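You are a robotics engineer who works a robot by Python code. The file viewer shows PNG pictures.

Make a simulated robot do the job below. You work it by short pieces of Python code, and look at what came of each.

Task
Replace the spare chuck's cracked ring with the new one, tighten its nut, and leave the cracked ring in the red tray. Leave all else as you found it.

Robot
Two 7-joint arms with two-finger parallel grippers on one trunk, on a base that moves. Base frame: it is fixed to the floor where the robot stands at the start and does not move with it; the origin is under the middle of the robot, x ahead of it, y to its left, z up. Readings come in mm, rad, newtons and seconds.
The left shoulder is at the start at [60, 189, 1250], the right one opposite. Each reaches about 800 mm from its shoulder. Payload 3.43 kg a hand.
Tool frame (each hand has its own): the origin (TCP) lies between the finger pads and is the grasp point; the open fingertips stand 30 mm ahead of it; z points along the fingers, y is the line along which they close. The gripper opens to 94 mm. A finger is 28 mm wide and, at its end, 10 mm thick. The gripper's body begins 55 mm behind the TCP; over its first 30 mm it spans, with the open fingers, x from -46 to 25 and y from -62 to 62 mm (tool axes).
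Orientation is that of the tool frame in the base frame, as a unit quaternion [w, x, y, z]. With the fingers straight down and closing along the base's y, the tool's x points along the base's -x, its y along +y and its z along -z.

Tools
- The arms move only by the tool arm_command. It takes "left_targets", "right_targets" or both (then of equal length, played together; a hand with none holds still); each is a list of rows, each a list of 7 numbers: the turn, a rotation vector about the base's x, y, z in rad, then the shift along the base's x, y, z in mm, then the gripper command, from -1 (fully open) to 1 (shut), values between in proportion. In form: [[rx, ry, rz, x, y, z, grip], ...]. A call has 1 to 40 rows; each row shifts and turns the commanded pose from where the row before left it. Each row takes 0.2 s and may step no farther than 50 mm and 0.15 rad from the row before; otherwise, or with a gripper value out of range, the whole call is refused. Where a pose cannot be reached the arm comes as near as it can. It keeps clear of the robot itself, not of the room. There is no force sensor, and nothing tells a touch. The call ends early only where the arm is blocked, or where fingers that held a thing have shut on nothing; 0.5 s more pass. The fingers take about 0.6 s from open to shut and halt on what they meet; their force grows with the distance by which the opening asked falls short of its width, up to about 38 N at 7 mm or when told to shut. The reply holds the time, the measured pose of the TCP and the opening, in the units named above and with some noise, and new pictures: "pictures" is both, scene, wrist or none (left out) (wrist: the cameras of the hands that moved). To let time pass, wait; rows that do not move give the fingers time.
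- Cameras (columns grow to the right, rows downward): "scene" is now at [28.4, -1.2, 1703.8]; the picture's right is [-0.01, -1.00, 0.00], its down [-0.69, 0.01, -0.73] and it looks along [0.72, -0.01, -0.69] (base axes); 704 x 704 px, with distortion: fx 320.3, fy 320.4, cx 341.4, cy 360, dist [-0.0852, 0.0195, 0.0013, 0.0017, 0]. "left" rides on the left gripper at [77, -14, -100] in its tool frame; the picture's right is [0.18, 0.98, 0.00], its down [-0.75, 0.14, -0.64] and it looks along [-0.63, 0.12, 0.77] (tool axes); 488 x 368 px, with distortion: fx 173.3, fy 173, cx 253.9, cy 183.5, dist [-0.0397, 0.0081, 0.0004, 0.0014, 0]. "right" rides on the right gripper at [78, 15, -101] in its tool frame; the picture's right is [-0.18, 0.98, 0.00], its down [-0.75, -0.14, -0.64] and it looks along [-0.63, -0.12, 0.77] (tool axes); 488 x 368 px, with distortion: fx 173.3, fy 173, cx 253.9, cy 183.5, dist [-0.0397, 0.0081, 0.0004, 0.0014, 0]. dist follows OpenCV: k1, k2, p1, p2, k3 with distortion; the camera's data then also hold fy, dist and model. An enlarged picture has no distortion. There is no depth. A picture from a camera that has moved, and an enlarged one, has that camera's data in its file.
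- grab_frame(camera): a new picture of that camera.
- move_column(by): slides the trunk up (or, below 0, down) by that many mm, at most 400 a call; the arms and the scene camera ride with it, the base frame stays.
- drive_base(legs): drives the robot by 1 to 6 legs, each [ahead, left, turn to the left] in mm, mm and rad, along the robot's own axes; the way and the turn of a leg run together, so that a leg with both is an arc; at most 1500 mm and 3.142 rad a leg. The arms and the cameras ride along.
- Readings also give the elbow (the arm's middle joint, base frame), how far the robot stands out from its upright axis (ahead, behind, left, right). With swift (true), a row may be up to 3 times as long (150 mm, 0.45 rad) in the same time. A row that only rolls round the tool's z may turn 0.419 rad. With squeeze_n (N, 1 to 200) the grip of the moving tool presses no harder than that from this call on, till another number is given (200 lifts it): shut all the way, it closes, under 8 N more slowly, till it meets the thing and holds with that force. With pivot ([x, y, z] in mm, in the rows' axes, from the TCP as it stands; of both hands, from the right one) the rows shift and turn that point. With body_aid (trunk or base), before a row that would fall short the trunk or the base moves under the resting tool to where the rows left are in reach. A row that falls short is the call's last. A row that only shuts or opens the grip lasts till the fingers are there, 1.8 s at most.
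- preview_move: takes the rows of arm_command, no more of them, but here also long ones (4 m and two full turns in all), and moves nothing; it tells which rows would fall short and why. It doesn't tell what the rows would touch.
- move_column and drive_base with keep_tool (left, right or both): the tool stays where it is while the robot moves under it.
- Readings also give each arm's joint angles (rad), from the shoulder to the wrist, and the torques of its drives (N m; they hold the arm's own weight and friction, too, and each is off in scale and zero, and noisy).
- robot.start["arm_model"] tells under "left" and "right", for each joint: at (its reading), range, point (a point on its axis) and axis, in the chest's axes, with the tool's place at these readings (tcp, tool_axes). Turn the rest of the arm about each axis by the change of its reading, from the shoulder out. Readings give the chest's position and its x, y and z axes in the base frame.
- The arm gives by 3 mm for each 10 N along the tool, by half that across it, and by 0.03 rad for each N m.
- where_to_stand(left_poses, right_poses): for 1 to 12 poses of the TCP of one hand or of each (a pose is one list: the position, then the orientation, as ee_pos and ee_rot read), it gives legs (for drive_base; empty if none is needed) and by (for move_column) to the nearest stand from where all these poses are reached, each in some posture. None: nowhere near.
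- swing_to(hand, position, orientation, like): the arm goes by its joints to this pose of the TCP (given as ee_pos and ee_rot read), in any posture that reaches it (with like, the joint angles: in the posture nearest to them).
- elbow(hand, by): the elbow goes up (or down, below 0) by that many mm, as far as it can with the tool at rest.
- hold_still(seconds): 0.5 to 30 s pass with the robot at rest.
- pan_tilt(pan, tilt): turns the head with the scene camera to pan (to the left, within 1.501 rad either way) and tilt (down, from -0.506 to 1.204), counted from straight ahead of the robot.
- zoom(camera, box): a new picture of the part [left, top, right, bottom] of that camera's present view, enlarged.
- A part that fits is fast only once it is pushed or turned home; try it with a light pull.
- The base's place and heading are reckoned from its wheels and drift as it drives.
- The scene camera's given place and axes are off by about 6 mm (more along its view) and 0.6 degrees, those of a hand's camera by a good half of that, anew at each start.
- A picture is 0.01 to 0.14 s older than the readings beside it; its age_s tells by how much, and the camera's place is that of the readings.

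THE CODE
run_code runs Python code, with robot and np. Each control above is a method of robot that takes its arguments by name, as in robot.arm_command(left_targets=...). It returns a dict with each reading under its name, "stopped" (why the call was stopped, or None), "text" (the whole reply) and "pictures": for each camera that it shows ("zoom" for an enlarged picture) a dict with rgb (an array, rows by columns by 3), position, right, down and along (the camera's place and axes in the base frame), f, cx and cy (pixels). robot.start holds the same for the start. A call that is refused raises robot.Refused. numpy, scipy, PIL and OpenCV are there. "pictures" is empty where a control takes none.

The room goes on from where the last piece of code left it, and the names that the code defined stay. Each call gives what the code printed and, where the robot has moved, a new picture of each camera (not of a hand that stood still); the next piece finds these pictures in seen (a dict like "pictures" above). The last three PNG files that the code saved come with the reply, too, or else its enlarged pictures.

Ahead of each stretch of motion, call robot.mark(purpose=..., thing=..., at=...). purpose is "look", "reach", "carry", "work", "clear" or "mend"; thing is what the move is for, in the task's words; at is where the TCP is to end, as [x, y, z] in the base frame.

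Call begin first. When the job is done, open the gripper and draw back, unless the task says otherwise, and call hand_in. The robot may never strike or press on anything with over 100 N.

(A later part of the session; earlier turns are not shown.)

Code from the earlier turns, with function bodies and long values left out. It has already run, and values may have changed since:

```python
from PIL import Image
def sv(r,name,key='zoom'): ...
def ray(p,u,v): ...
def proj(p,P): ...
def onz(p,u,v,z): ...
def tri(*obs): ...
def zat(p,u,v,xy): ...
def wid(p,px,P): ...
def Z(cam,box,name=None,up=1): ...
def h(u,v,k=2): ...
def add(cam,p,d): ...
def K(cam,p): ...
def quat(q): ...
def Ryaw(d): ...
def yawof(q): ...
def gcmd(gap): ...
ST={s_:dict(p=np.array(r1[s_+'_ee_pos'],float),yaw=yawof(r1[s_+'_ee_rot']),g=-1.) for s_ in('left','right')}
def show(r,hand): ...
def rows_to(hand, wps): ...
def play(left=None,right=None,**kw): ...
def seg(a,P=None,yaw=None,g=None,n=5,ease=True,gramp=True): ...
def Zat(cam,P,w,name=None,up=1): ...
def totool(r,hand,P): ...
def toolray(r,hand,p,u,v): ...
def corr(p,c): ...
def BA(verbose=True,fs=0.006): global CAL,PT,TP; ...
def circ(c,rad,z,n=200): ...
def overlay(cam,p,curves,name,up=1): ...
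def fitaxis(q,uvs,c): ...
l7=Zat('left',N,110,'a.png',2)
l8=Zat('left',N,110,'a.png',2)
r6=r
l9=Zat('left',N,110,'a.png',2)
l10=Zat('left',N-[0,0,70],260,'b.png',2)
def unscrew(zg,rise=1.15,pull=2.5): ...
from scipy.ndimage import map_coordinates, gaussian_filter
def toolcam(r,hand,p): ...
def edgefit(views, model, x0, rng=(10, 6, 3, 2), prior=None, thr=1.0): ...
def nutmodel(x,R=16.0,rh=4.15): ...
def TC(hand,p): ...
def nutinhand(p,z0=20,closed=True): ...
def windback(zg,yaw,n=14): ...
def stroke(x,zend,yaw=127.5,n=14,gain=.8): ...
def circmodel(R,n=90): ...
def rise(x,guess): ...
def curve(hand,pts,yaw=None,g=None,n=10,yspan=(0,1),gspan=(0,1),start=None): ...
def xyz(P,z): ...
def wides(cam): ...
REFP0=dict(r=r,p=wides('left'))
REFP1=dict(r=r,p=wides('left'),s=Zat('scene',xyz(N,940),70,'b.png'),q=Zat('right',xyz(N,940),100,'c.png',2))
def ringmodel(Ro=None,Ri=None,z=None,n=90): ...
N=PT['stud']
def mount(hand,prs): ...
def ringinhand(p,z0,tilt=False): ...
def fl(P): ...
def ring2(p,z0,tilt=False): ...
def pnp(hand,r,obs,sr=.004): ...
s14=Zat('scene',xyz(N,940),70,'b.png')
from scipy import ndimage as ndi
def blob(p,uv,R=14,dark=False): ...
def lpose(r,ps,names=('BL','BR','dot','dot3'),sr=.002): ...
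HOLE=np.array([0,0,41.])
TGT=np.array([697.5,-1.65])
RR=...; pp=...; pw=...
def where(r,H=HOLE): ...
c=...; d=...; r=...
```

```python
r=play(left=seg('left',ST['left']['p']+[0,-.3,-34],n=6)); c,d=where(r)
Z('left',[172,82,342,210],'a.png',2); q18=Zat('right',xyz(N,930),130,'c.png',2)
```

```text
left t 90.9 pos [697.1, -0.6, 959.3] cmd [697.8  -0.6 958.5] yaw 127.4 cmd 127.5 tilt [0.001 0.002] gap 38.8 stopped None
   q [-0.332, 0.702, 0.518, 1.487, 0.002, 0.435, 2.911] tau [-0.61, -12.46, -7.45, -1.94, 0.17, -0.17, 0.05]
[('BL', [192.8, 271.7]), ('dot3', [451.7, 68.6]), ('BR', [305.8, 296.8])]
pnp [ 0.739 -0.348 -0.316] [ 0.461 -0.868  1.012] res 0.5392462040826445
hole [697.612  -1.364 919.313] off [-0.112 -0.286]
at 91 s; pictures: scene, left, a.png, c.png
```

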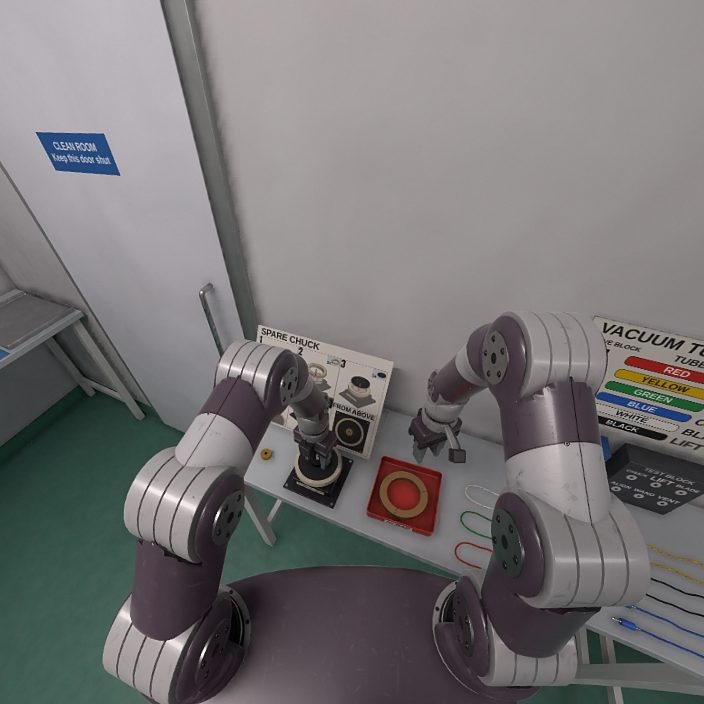

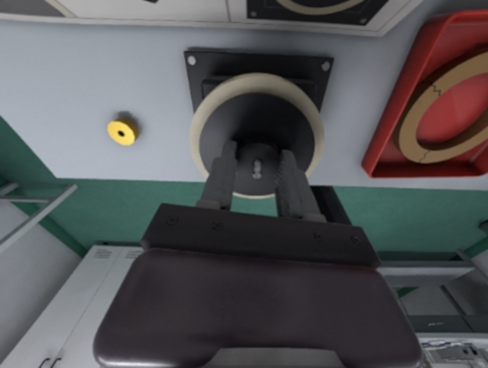

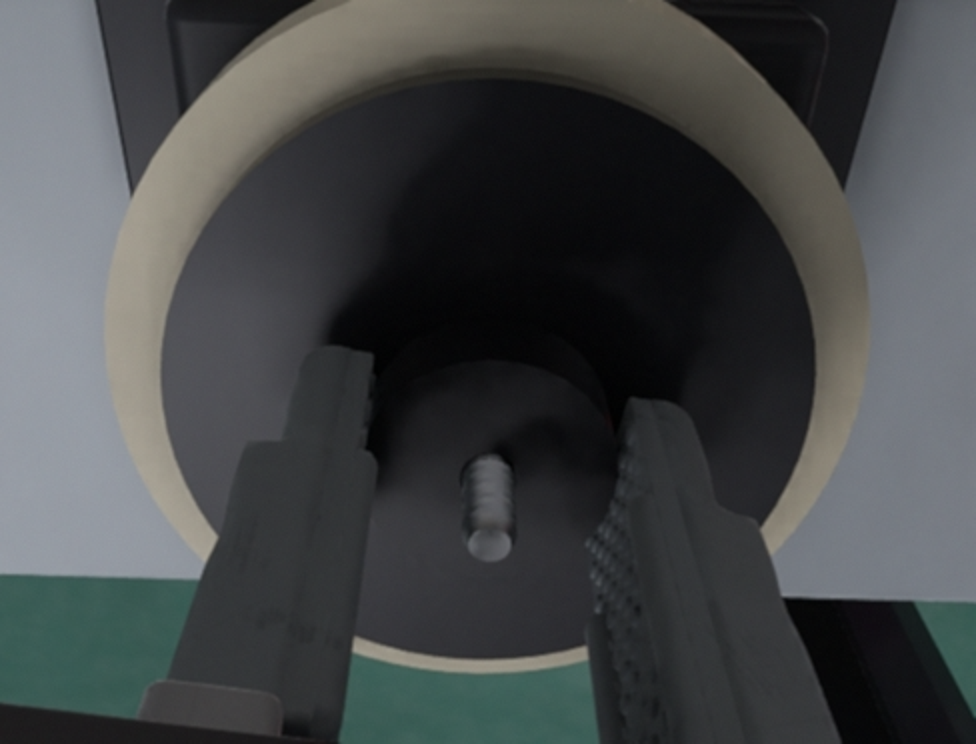

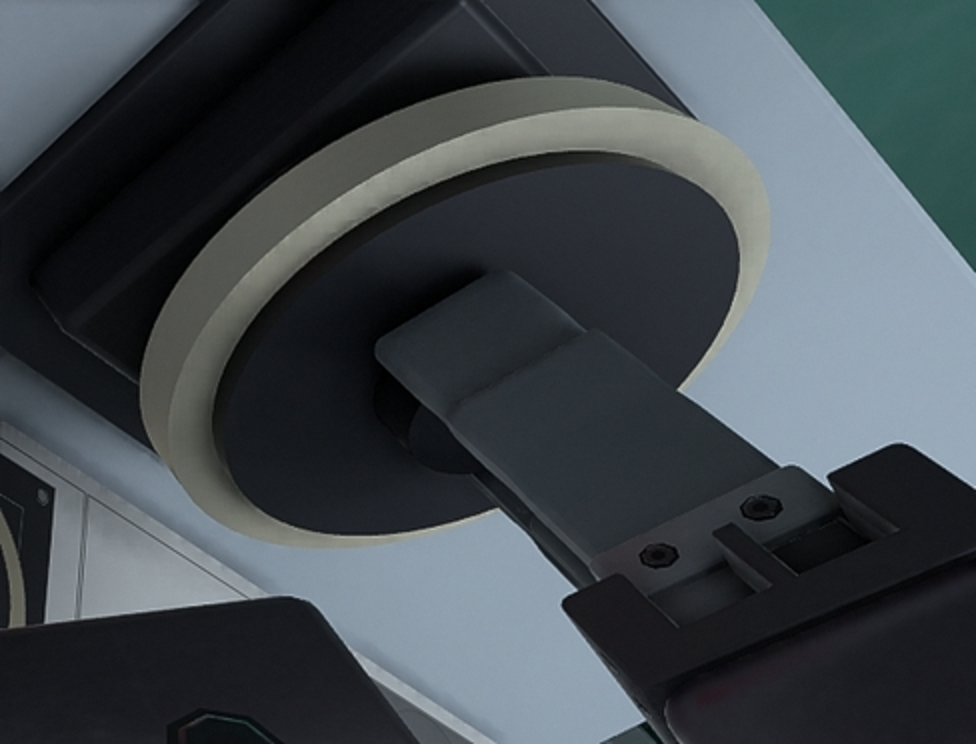

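```python
P0=ST['left']['p'].copy()
robot.mark(purpose='clear',thing="spare chuck's clamp plate",at=[float(P0[0]),float(P0[1]),961.])
r=play(left=seg('left',P0+[0,0,2],None,gcmd(52),n=2,gramp=False))
robot.mark(purpose='reach',thing="spare chuck's nut",at=[808.,127.,885.])
NP=np.array([809.0,126.6,885])
w=curve('left',[xyz(P0,1016),xyz(NP,1016),NP],n=13)
print([(round(np.linalg.norm(a[0][:2]-P0[:2])),round(a[0][2])) for a in w])
w=curve('left',[xyz(P0,980),xyz(P0,1016),xyz(NP,1016),NP],n=13)
print([(round(np.linalg.norm(a[0][:2]-P0[:2])),round(a[0][2])) for a in w])
r=play(left=w)
p=Z('left',[202,122,312,205],'a.png',2); xx=nutinhand(p,closed=False); print(xx)
s15=Zat('scene',xyz(N,940),60,'b.png'); q19=Z('right',[366,145,448,207],'c.png',2)
```

```text
left t 91.5 pos [697.2, -1.6, 960.6] cmd [697.8  -0.6 960.5] yaw 127.4 cmd 127.5 tilt [-0.001  0.003] gap 51.8 stopped None
   q [-0.332, 0.698, 0.518, 1.489, 0.002, 0.435, 2.911] tau [-0.35, -14.55, -8.1, -1.73, -0.05, -0.06, 0.11]
[(1, 970), (5, 985), (19, 1001), (42, 1011), (70, 1016), (100, 1015), (128, 1004), (149, 982), (160, 956), (166, 931), (168, 910), (169, 894), (169, 885)]
[(0, 970), (0, 987), (6, 1006), (32, 1013), (61, 1016), (93, 1016), (123, 1007), (146, 986), (159, 959), (165, 933), (168, 911), (169, 895), (169, 885)]
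left t 94.5 pos [807.7, 127.2, 884.5] cmd [809.  126.6 885. ] yaw 127.5 cmd 127.5 tilt [-0.002  0.001] gap 51.8 stopped None
   q [0.056, 1.012, 0.464, 1.208, 0.002, 0.459, 2.524] tau [-0.42, -16.48, -8.19, -1.81, -0.02, -0.09, 0.07]
(array([ 0.58 ,  0.15 , 19.615, -7.052]), 0.04, 96)
at 95 s; pictures: scene, left, a.png, b.png, c.png
```

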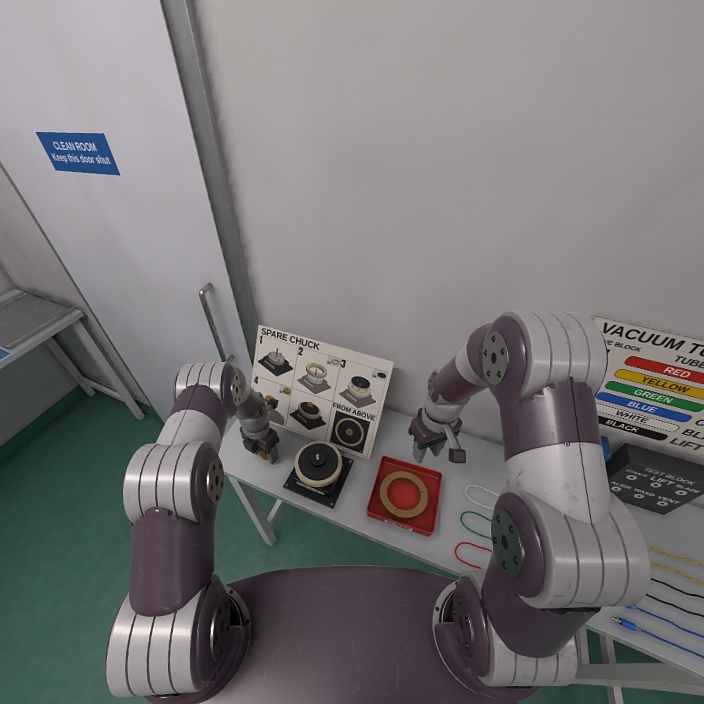

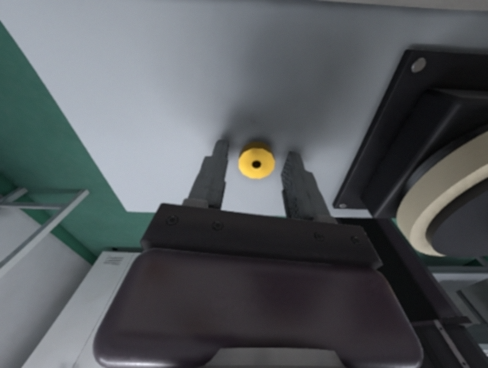

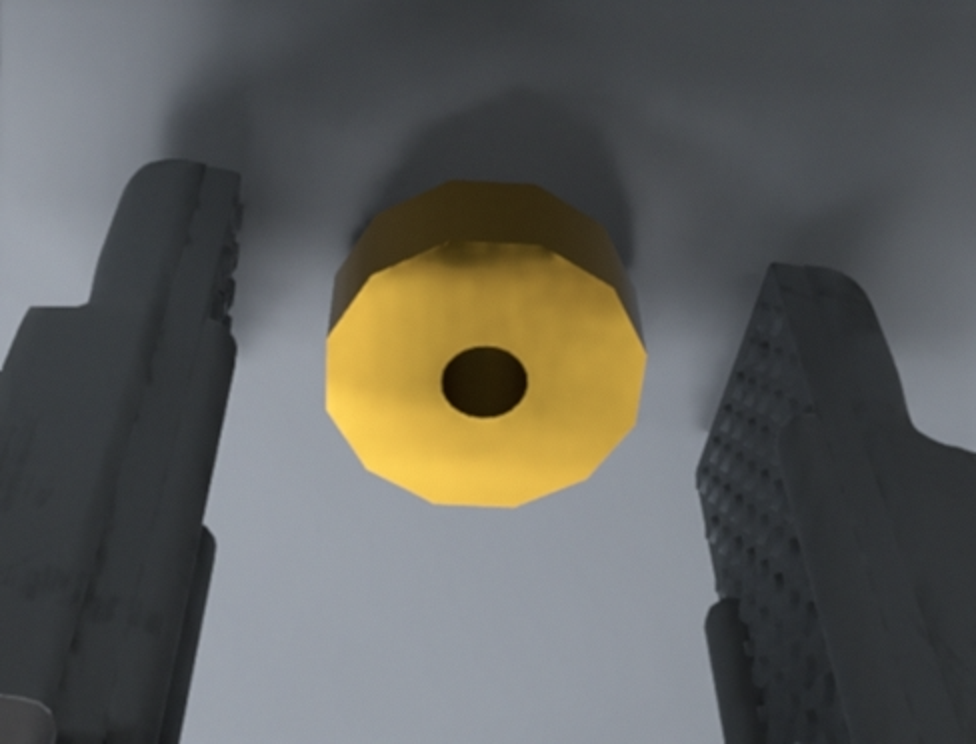

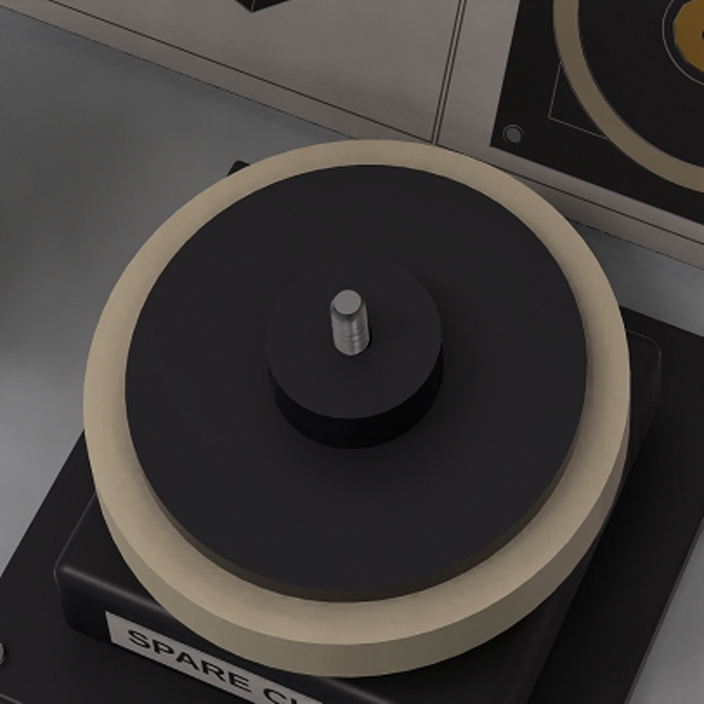

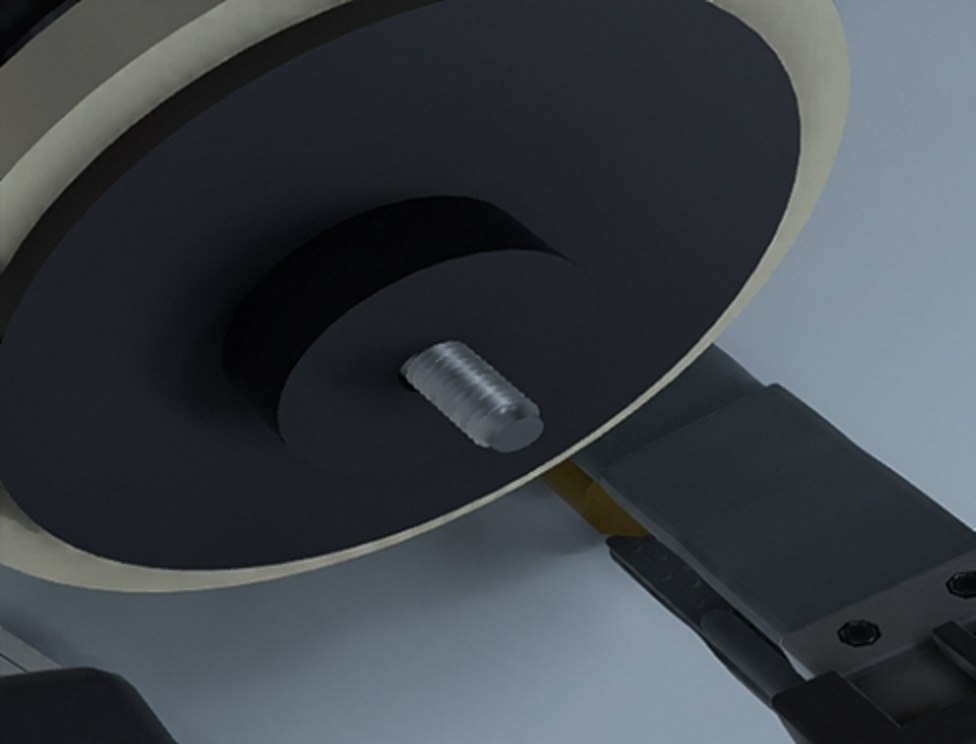

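```python
x6=nutinhand(l9)[0]; pp,RR=pnp('left',r6,[(l10,n,blob(l10,h(*uv),14)) for n,uv in dict(BL=(264.5,119.5),BR=(724.5,139)).items()],.002); print('nut top when on the thread',pp+RR.apply(x6[:3]),x6)
w=seg('left',g=gcmd(36),n=1); w+=seg(w[-1],g=1.,n=1)
r=play(left=w)
p=Z('left',[202,122,312,205]); xx=nutinhand(p); print(xx)
if 27<r['left_finger_gap']<33:
    robot.mark(purpose='carry',thing="spare chuck's nut back onto the stud",at=[697.,-1.,980.])
    PP=np.array([697.6,-0.2,0])
    w=curve('left',[xyz(NP,1020),xyz(PP,1020),xyz(PP,991)],n=13); w+=[w[-1]]
    print([(round(np.linalg.norm(a[0][:2]-PP[:2])),round(a[0][2])) for a in w])
    r=play(left=w)
    p=Z('left',[202,122,312,205],'b.png',2); xn=nutinhand(p)[0]; print(xn)
    c,d=where(r,xn[:3]+[0,0,12]); q19=Z('right',[366,145,448,207],'c.png',2)
```

```text
pnp [-0.198  0.112 -2.52 ] [ 0.428 -1.054  0.108] res 0.7959717204786828
nut top when on the thread [697.671  -2.19  957.712] [  0.941   0.499  18.895 -11.226]
left t 95.5 pos [807.8, 127.3, 884.6] cmd [809.  126.6 885. ] yaw 127.5 cmd 127.5 tilt [-0.004  0.002] gap 30.5 stopped None
   q [0.056, 1.012, 0.463, 1.208, 0.002, 0.461, 2.524] tau [-0.35, -16.3, -8.61, -2.13, -0.01, -0.02, 0.06]
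(array([-0.168,  0.612, 19.263, -6.773]), 0.09, 63)
[(169, 894), (168, 909), (166, 929), (162, 952), (152, 978), (136, 1001), (111, 1016), (83, 1020), (56, 1019), (32, 1016), (13, 1009), (2, 999), (0, 991), (0, 991)]
left t 98.5 pos [696.3, -0.8, 992.7] cmd [697.6  -0.2 991. ] yaw 127.5 cmd 127.5 tilt [0.001 0.002] gap 30.5 stopped None
   q [-0.333, 0.646, 0.463, 1.557, 0.0, 0.476, 2.913] tau [-0.28, -14.82, -8.34, -1.99, 0.06, -0.08, 0.03]
[ 0.002  0.582 19.072 -7.085]
[('BL', [222.1, 256.6]), ('dot3', [448.7, 80.3]), ('BR', [266.2, 279.0]), ('dot', [400.7, 100.2])]
pnp [ 0.383 -0.562 -2.287] [-0.138 -0.584 -0.685] res 0.601006572252544
hole [695.746  -1.671 960.941] off [1.754 0.021]
at 99 s; pictures: scene, left, b.png, a.png, c.png
```

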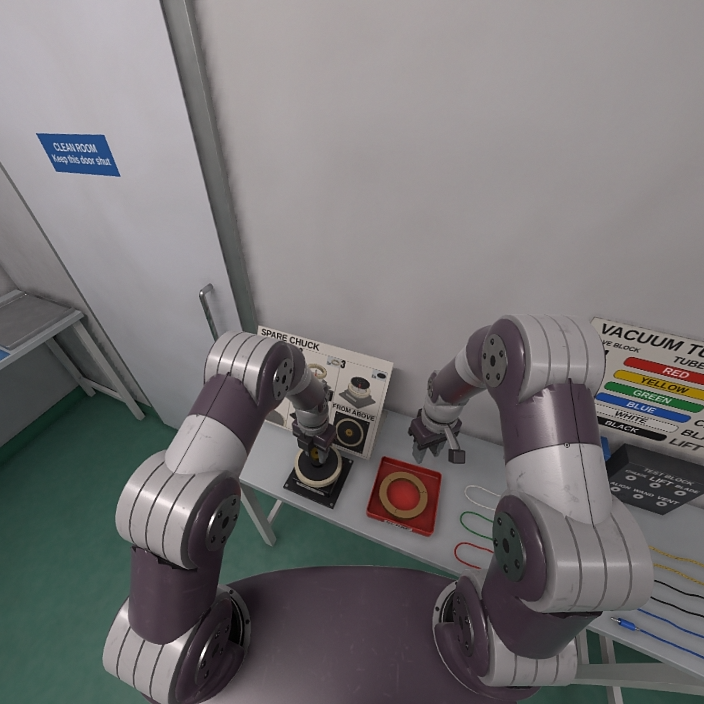

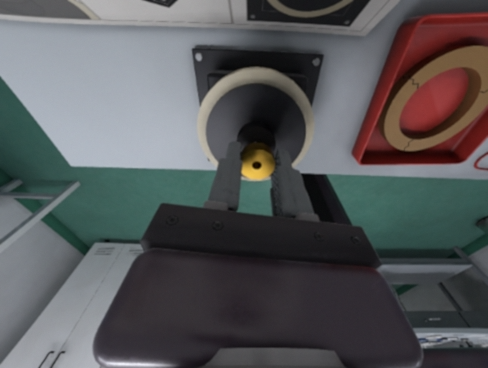

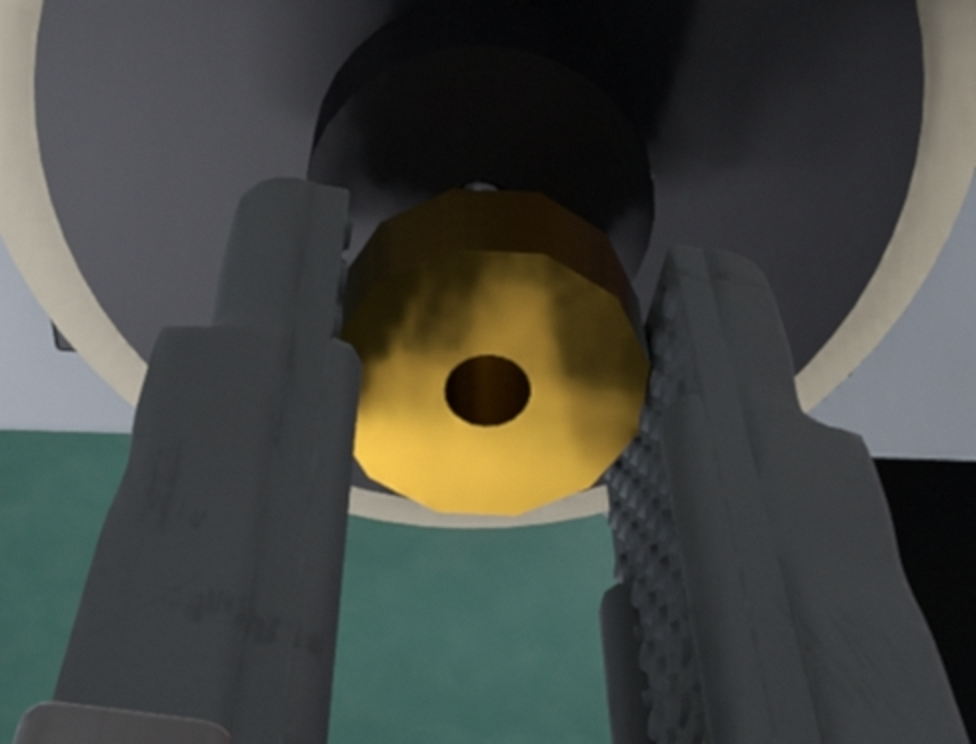

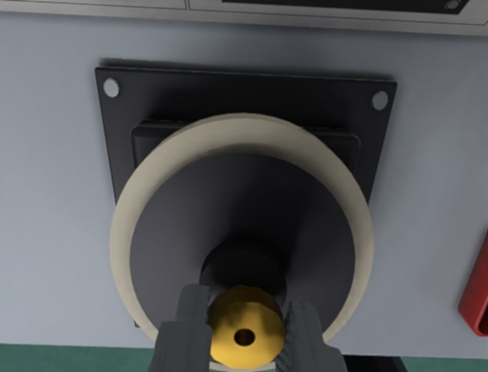

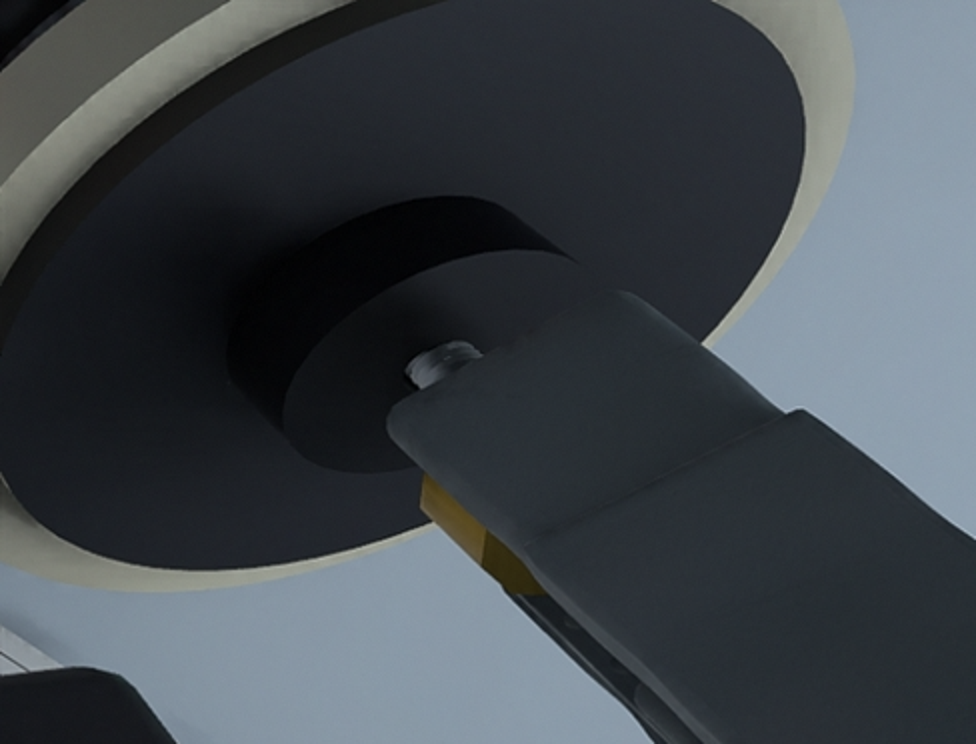

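```python
TGT=np.array([697.6,-2.05]); HN=xn[:3]+[0,0,12]
r=play(left=seg('left',ST['left']['p']+[1.5,-.3,-2.5],n=2)); c,d=where(r,HN)
if np.hypot(*d)<1.0:
    r=play(left=seg('left',ST['left']['p']+[d[0]*.6,d[1]*.6,951.5-c[2]],n=3,ease=False)); c,d=where(r,HN)
    p=Z('left',[202,122,312,205],'b.png',2); print(nutinhand(p))
```

```text
left t 99.2 pos [697.0, -1.5, 989.0] cmd [699.1  -0.5 988.5] yaw 127.5 cmd 127.5 tilt [-0.001  0.003] gap 30.5 stopped None
   q [-0.332, 0.656, 0.461, 1.548, -0.002, 0.478, 2.913] tau [-0.72, -14.98, -8.6, -2.4, 0.02, -0.29, 0.07]
[('BL', [223.5, 264.8]), ('dot3', [451.2, 89.7]), ('BR', [268.8, 287.5]), ('dot', [404.0, 109.8])]
pnp [ 0.232 -0.743 -1.973] [ 0.965 -0.712  1.124] res 0.6511445874835005
hole [697.499  -2.477 959.051] off [0.101 0.427]
left t 100.3 pos [697.3, 0.6, 981.7] cmd [699.2  -0.2 980.9] yaw 127.5 cmd 127.5 tilt [-0.002  0.001] gap 30.5 stopped None
   q [-0.328, 0.672, 0.469, 1.541, 0.003, 0.459, 2.904] tau [0.81, -13.97, -8.41, -2.23, -0.15, -0.13, 0.03]
[('BL', [217.2, 264.8]), ('dot3', [453.7, 81.8]), ('BR', [280.7, 288.2]), ('dot', [424.2, 102.8])]
pnp [ 0.374 -0.864 -2.311] [ 0.764 -1.746 -0.078] res 0.7059930859686574
hole [697.574  -1.461 950.549] off [ 0.026 -0.589]
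(array([ 0.257,  0.54 , 18.621, -6.477]), 0.05, 66)
at 100 s; pictures: scene, left, a.png, b.png
```

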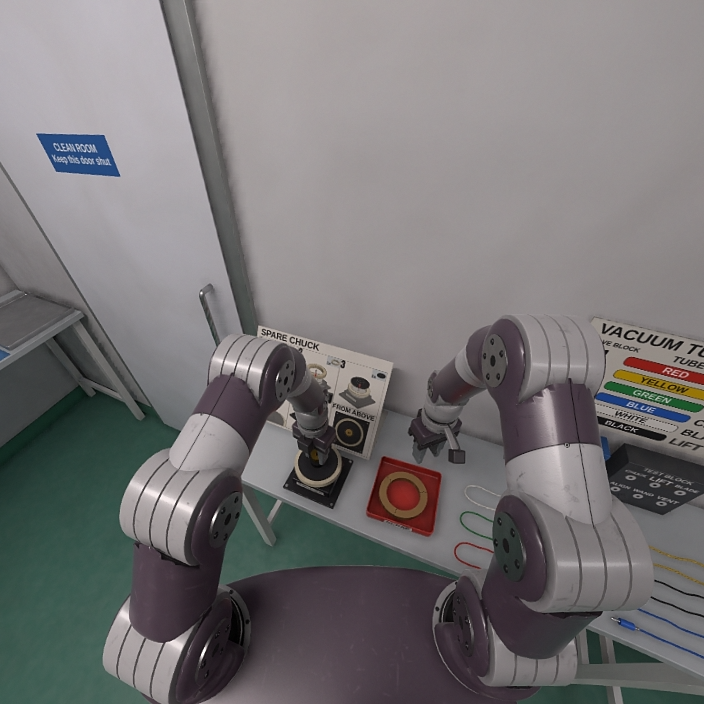

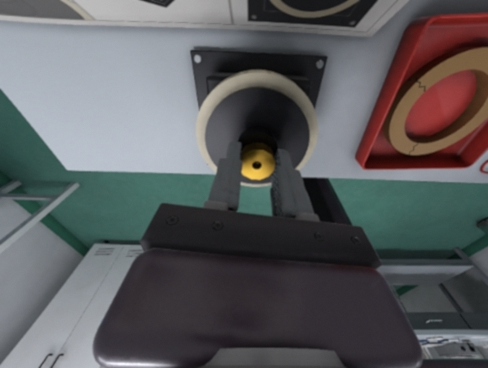

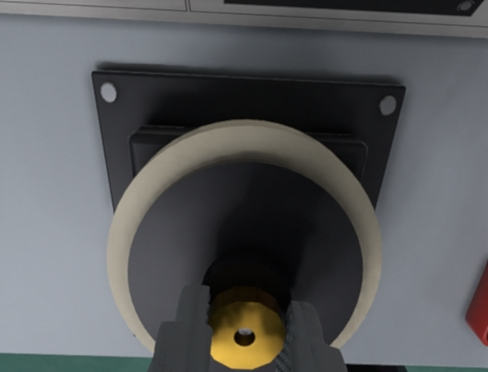

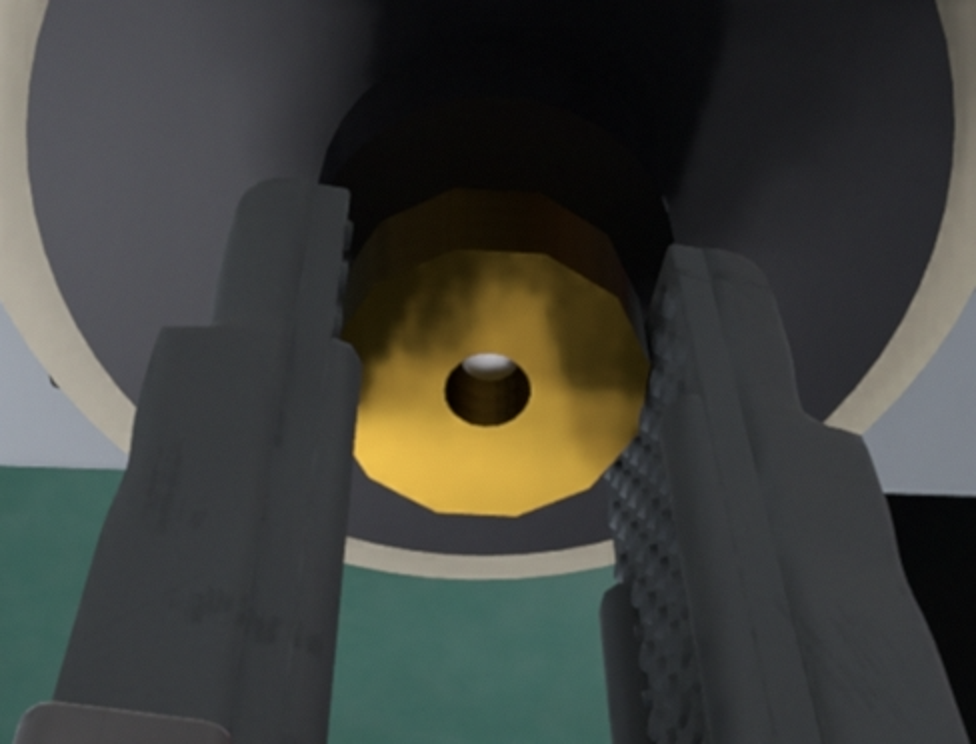

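```python
robot.mark(purpose='work',thing="spare chuck's nut (tighten)",at=[697.,-1.,975.])
AX=np.array([698.0,-1.0])
w=seg('left',[*AX,978.0],120,n=1)
w+=seg(w[-1],[*AX,976.5],-202.5,n=14,ease=False)
r=play(left=w); TT=330
def look(name='a.png',closed=True):
    p=Z('left',[202,122,312,205],name,2); x=nutinhand(p,closed=closed); print('nut in hand',x)
    print('nut world',np.array(r['left_ee_pos'])+quat(r['left_ee_rot']).apply(x[0][:3])); return x[0],p
x,p=look(); dd=rise(x,38)
```

```text
left t 103.7 pos [697.1, -0.5, 978.4] cmd [698.   -1.  976.5] yaw 157.7 cmd -202.5 tilt [0. 0.] gap 30.4 stopped None
   q [-0.332, 0.665, 0.497, 1.517, 0.002, 0.461, -2.847] tau [-0.65, -12.58, -7.36, -1.92, -0.05, -0.31, 0.02]
nut in hand (array([ 0.376,  0.497, 18.607, -5.793]), 0.01, 66)
nut world [697.259  -1.103 959.793]
plate in hand [-1.298  1.299 56.69 ] 0.09987367617259793 54 nut top above plate 38.1
at 104 s; pictures: scene, left, a.png
```

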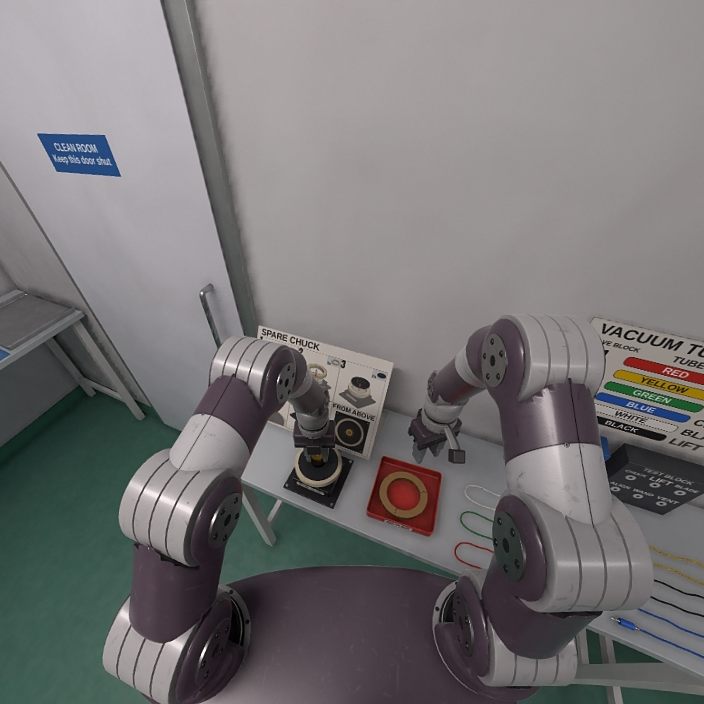

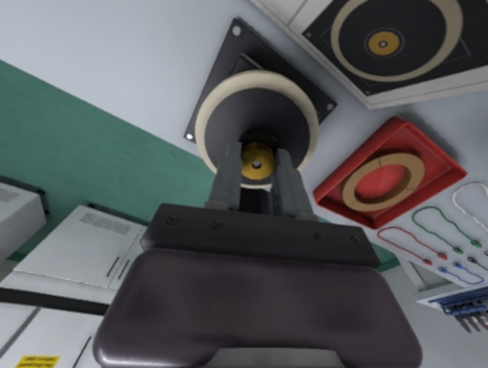

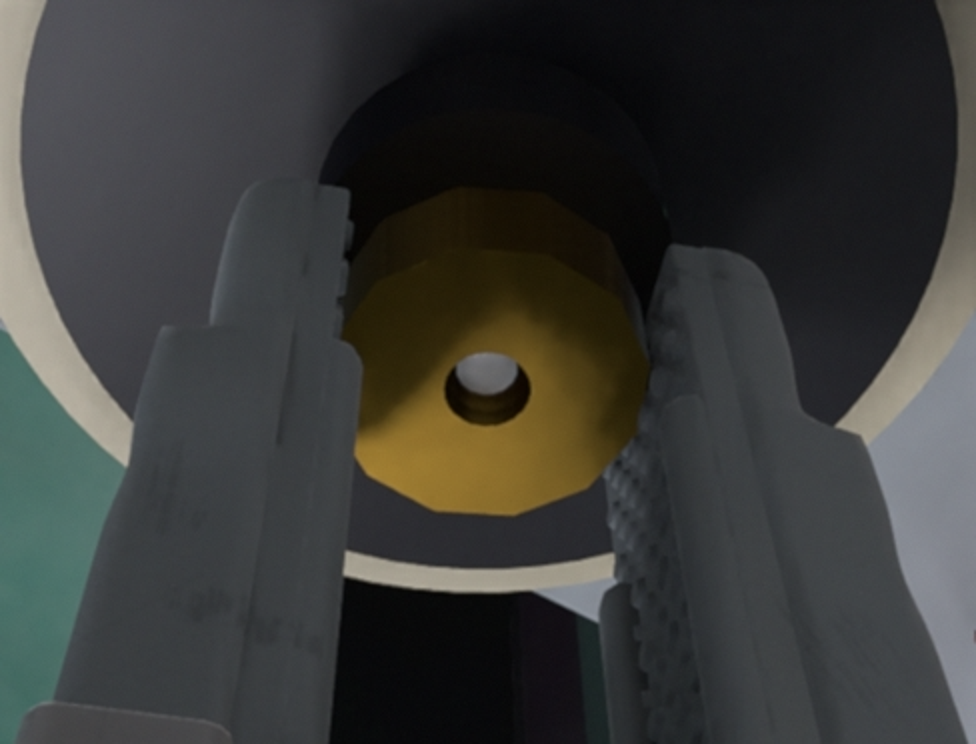

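```python
def tighten(zg,yaw_end=-202.5,n=14):
    r,x,p=windback(zg,127.5)
    d=Ryaw(127.5).apply([x[0],x[1]-.5,0])*.7; dz=float(np.clip(19.8-x[2],-1.5,1.5))
    w=seg('left',ST['left']['p']+d+[0,0,dz],None,gcmd(38),n=1)
    w+=seg(w[-1],g=1.,n=1); w+=seg(w[-1],n=1)
    w+=seg(w[-1],[*AX,zg+dz-(127.5-yaw_end)/360*1.25-.5],yaw_end,n=n,ease=False)
    r=play(left=w); x,p=look(); return r,x,p
AX=np.array([697.8,-1.0])
r,x,p=tighten(978.8); TT+=330; dd=rise(x,dd-1.1)
if dd<37.6 and abs(r['left_joint torques'][6])<.25 and not r['stopped']:
    r,x,p=tighten(ST['left']['p'][2]+.3); TT+=330; dd=rise(x,dd-1.1)
```

```text
left t 107.4 pos [696.7, -1.6, 980.5] cmd [697.8  -1.  978.8] yaw 127.9 cmd 127.5 tilt [ 0.004 -0.002] gap 43.7 stopped None
   q [-0.335, 0.648, 0.522, 1.506, -0.003, 0.461, 2.923] tau [-0.07, -14.22, -8.4, -1.85, 0.02, -0.07, 0.02]
nut in hand (array([-0.181, -0.832, 19.266, -6.301]), 0.02, 95)
left t 111.4 pos [697.6, -1.0, 979.1] cmd [697.8  -1.  977.7] yaw 157.3 cmd -202.5 tilt [-0.    -0.002] gap 28.8 stopped None
   q [-0.332, 0.642, 0.539, 1.491, -0.002, 0.468, -2.848] tau [0.43, -14.23, -8.45, -2.11, -0.23, 0.03, 0.05]
nut in hand (array([ 0.027,  0.484, 19.87 , -6.86 ]), 0.04, 67)
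nut world [696.942  -0.958 958.53 ]
plate in hand [-1.723  1.373 56.867] 0.09228094201469378 53 nut top above plate 37.0
left t 115.3 pos [698.0, 1.8, 980.2] cmd [697.8  -1.  978. ] yaw 127.4 cmd 127.5 tilt [-0.005 -0.002] gap 43.8 stopped None
   q [-0.326, 0.661, 0.506, 1.511, 0.01, 0.464, 2.897] tau [-0.63, -14.38, -7.68, -2.33, -0.07, -0.04, 0.04]
nut in hand (array([ 0.153,  1.037, 19.489, -6.887]), 0.06, 94)
left t 119.5 pos [696.6, 0.7, 978.3] cmd [697.8  -1.  976.7] yaw 157.6 cmd -202.5 tilt [-0.004 -0.001] gap 30.5 stopped None
   q [-0.332, 0.653, 0.527, 1.497, 0.007, 0.463, -2.854] tau [-0.54, -15.01, -9.46, -2.63, 0.16, 0.01, 0.02]
nut in hand (array([-0.014,  0.528, 19.625, -6.895]), 0.12, 64)
nut world [697.375  -1.52  959.476]
plate in hand [-1.58   1.249 55.265] 0.11214301624365748 53 nut top above plate 35.6
at 119 s; pictures: scene, b.png, a.png
```

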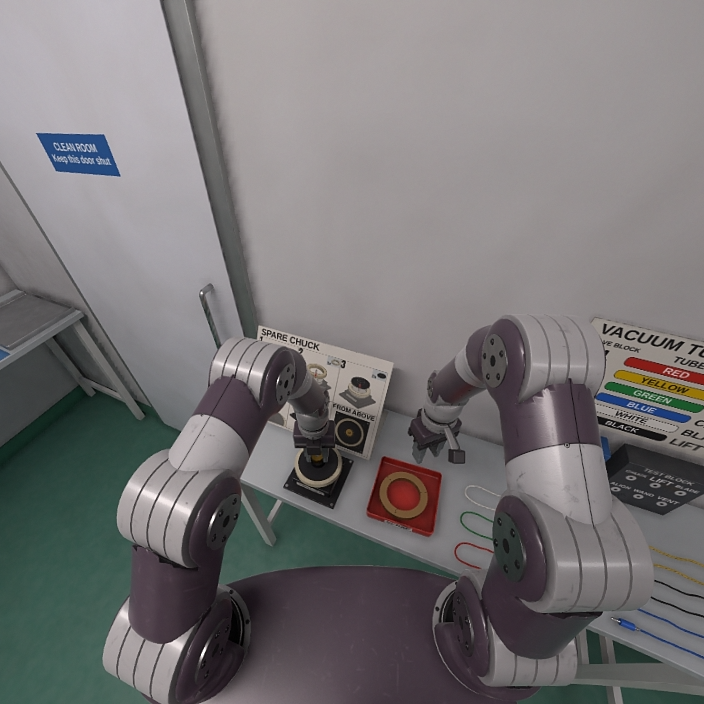

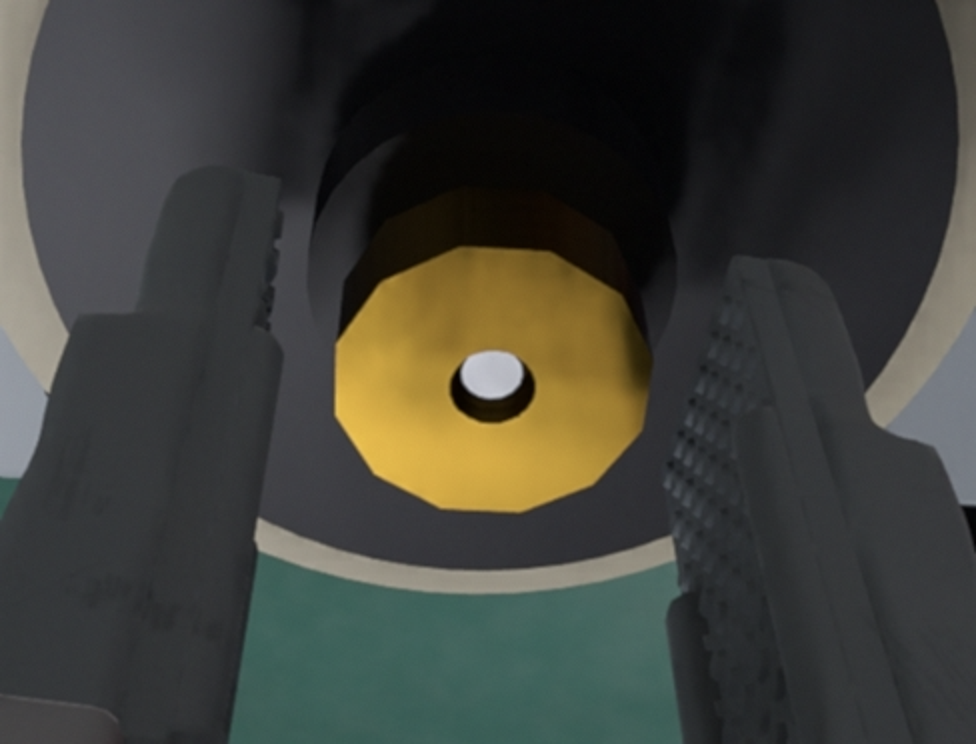

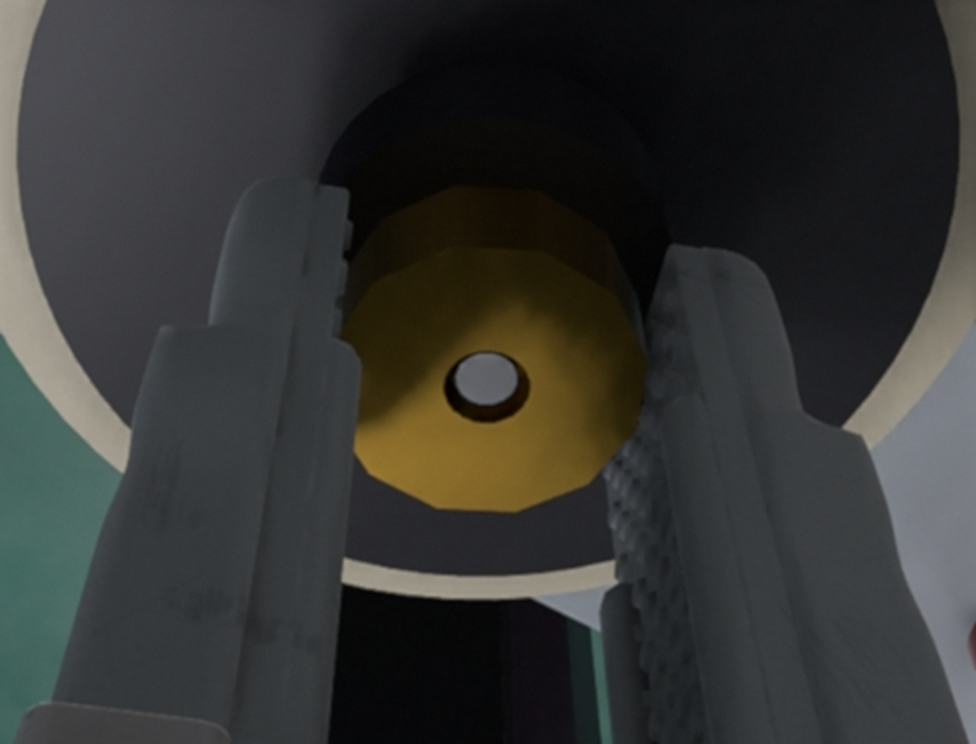

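```python
def depth(p,closed=True,g=0.5):
    x=nutinhand(p,closed=closed)[0]; q=TC('left',p); cm=circmodel(None,48)
    y,m,n=edgefit([(q,None)],lambda v:cm([x[0],x[1]+v[2],x[2]+v[0],v[1]]),[g,3.1,0],rng=(3,2,1.5))
    return y.round(2)
print('0',depth(l7,False,0),'30',depth(l8,True,.1),'315',depth(l9,True,1.1),'now',depth(p,True,1.4))
```

```text
0 [-0.04  3.11 -0.05] 30 [ 0.02  3.08 -0.03] 315 [ 1.03  3.11 -0.02] now [ 1.44  3.08 -0.04]
at 119 s; pictures: none, as the robot has not moved
```

```python
r,x,p=tighten(ST['left']['p'][2]+.3); TT+=330; print(depth(p,True,.3))
```

```text
left t 123.2 pos [696.4, -0.6, 977.6] cmd [697.8  -1.  977. ] yaw 127.9 cmd 127.5 tilt [-0.003 -0.001] gap 44.0 stopped None
   q [-0.332, 0.644, 0.541, 1.489, 0.002, 0.468, 2.918] tau [-0.17, -13.57, -8.51, -2.31, 0.0, 0.07, 0.06]
nut in hand (array([ 0.395,  0.085, 19.849, -7.134]), 0.04, 93)
left t 127.4 pos [697.0, -0.3, 976.0] cmd [697.8  -1.  975.3] yaw 157.3 cmd -202.5 tilt [-0.004  0.001] gap 30.6 stopped None
   q [-0.33, 0.648, 0.55, 1.475, 0.003, 0.471, -2.857] tau [0.59, -14.96, -9.37, -3.1, -0.24, -0.43, 0.0]
nut in hand (array([ 0.1  ,  0.528, 19.691, -6.847]), 0.08, 66)
nut world [696.406   0.15  958.611]
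[0.44 3.11 0.01]
at 127 s; pictures: scene, b.png, a.png
```

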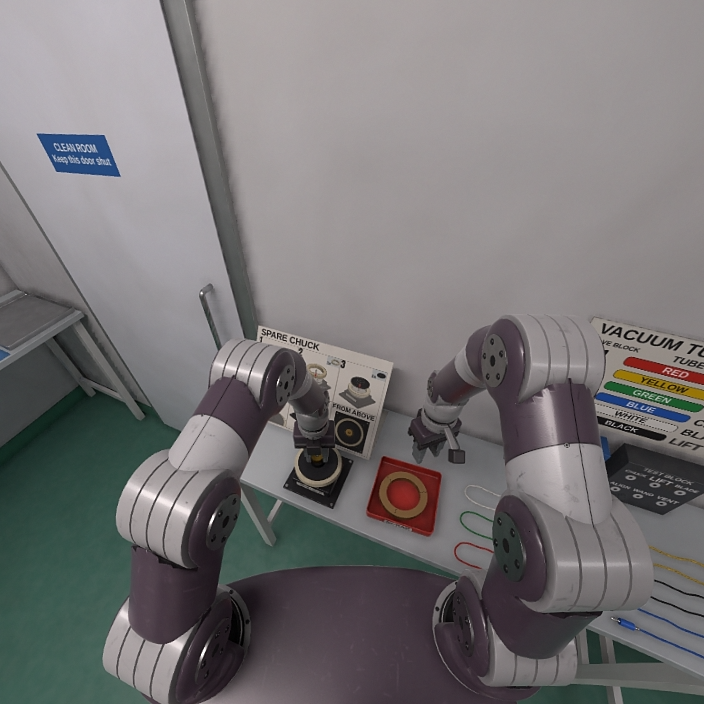

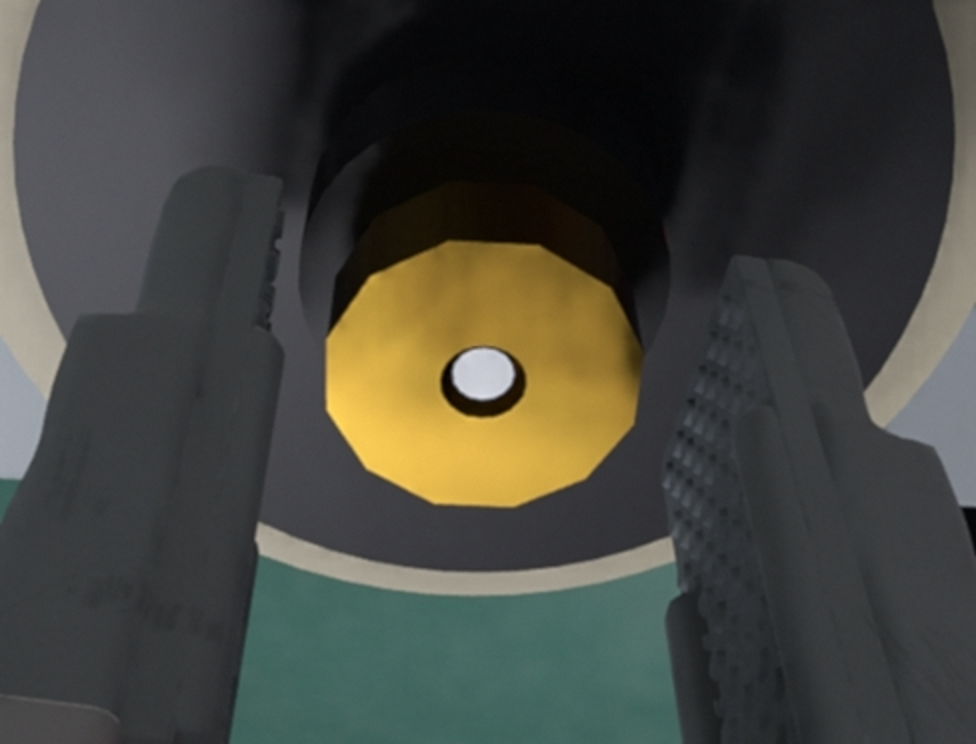

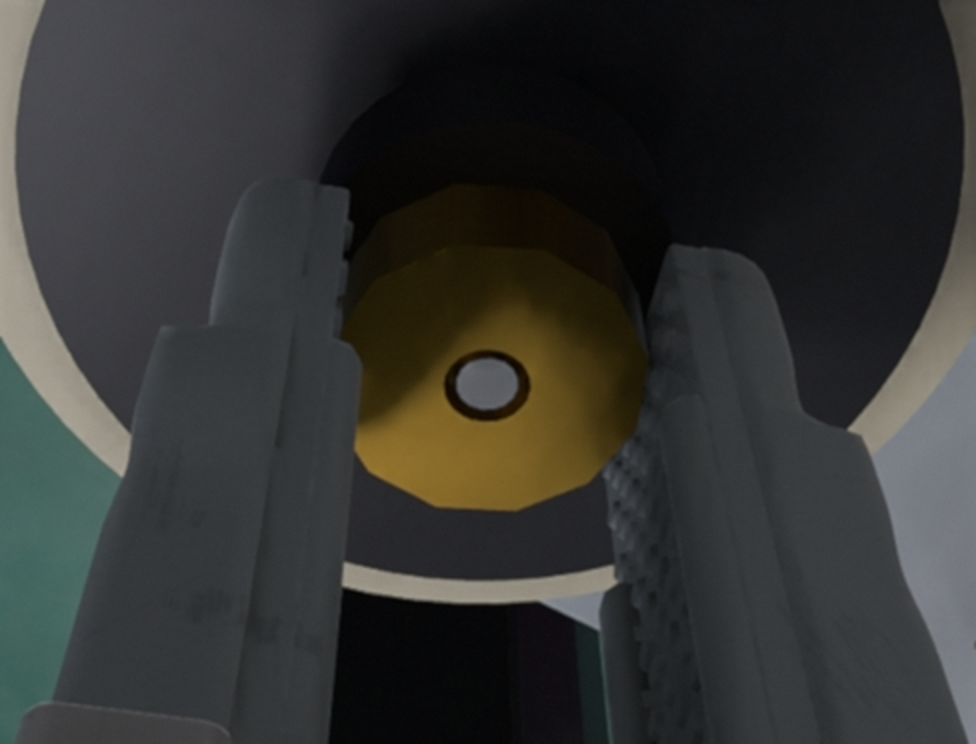

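```python
zg=ST['left']['p'][2]+.5
r,x,p=windback(zg,67.5,n=12)
d=Ryaw(67.5).apply([x[0],x[1]-.5,0])*.7; dz=float(np.clip(19.8-x[2],-1.5,1.5))
w=seg('left',ST['left']['p']+d+[0,0,dz],None,gcmd(38),n=1)
w+=seg(w[-1],g=1.,n=1); w+=seg(w[-1],n=1)
w+=seg(w[-1],[*AX,zg+dz-.6],67.5-115,n=7,ease=False)
r=play(left=w); x,p=look(); print(depth(p,True,0))
for i in range(5):
    if r['left_joint torques'][6]<-.2 or r['stopped'] or abs(x[3]+7)>4: break
    r=play(left=seg('left',yaw=ST['left']['yaw']-15,n=2)); x,p=look(); print(depth(p,True,0))
```

```text
left t 130.7 pos [699.6, -0.0, 978.4] cmd [697.8  -1.  975.8] yaw 67.7 cmd 67.5 tilt [-0.006 -0.002] gap 43.6 stopped None
   q [-0.328, 0.644, 0.557, 1.464, 0.009, 0.478, 1.855] tau [-0.26, -13.66, -8.43, -2.21, 0.01, 0.0, 0.03]
nut in hand (array([ 0.533,  0.905, 19.395, -6.763]), 0.03, 96)
left t 133.6 pos [698.0, 0.5, 976.8] cmd [697.8  -1.  975.6] yaw -47.6 cmd -47.5 tilt [-0.006  0.001] gap 30.6 stopped None
   q [-0.33, 0.642, 0.564, 1.459, 0.005, 0.48, -0.152] tau [-0.42, -14.41, -9.75, -3.58, 0.2, -0.44, 0.0]
nut in hand (array([-0.108,  0.437, 19.731, -6.226]), 0.04, 65)
nut world [698.272   0.726 957.067]
[-0.    3.11 -0.01]
left t 134.3 pos [698.0, 0.5, 976.8] cmd [697.8  -1.  975.6] yaw -62.4 cmd -62.5 tilt [-0.005 -0.001] gap 30.6 stopped None
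   q [-0.33, 0.639, 0.565, 1.461, 0.003, 0.475, -0.407] tau [-0.87, -12.97, -8.42, -2.24, 0.05, 0.0, -0.08]
nut in hand (array([-0.187,  0.453, 19.847, -5.978]), 0.03, 65)
nut world [698.379   0.517 956.95 ]
[-0.05  3.11  0.  ]
left t 135.0 pos [698.0, 0.5, 976.7] cmd [697.8  -1.  975.6] yaw -77.0 cmd -77.5 tilt [-0.003 -0.   ] gap 30.6 stopped None
   q [-0.332, 0.641, 0.565, 1.459, 0.002, 0.478, -0.66] tau [-0.97, -13.61, -7.89, -1.8, -0.09, -0.21, -0.32]
nut in hand (array([-0.168,  0.437, 19.824, -6.014]), 0.06, 65)
nut world [698.408   0.428 956.875]
[-0.1   3.1   0.01]
at 135 s; pictures: scene, left, b.png, a.png
```

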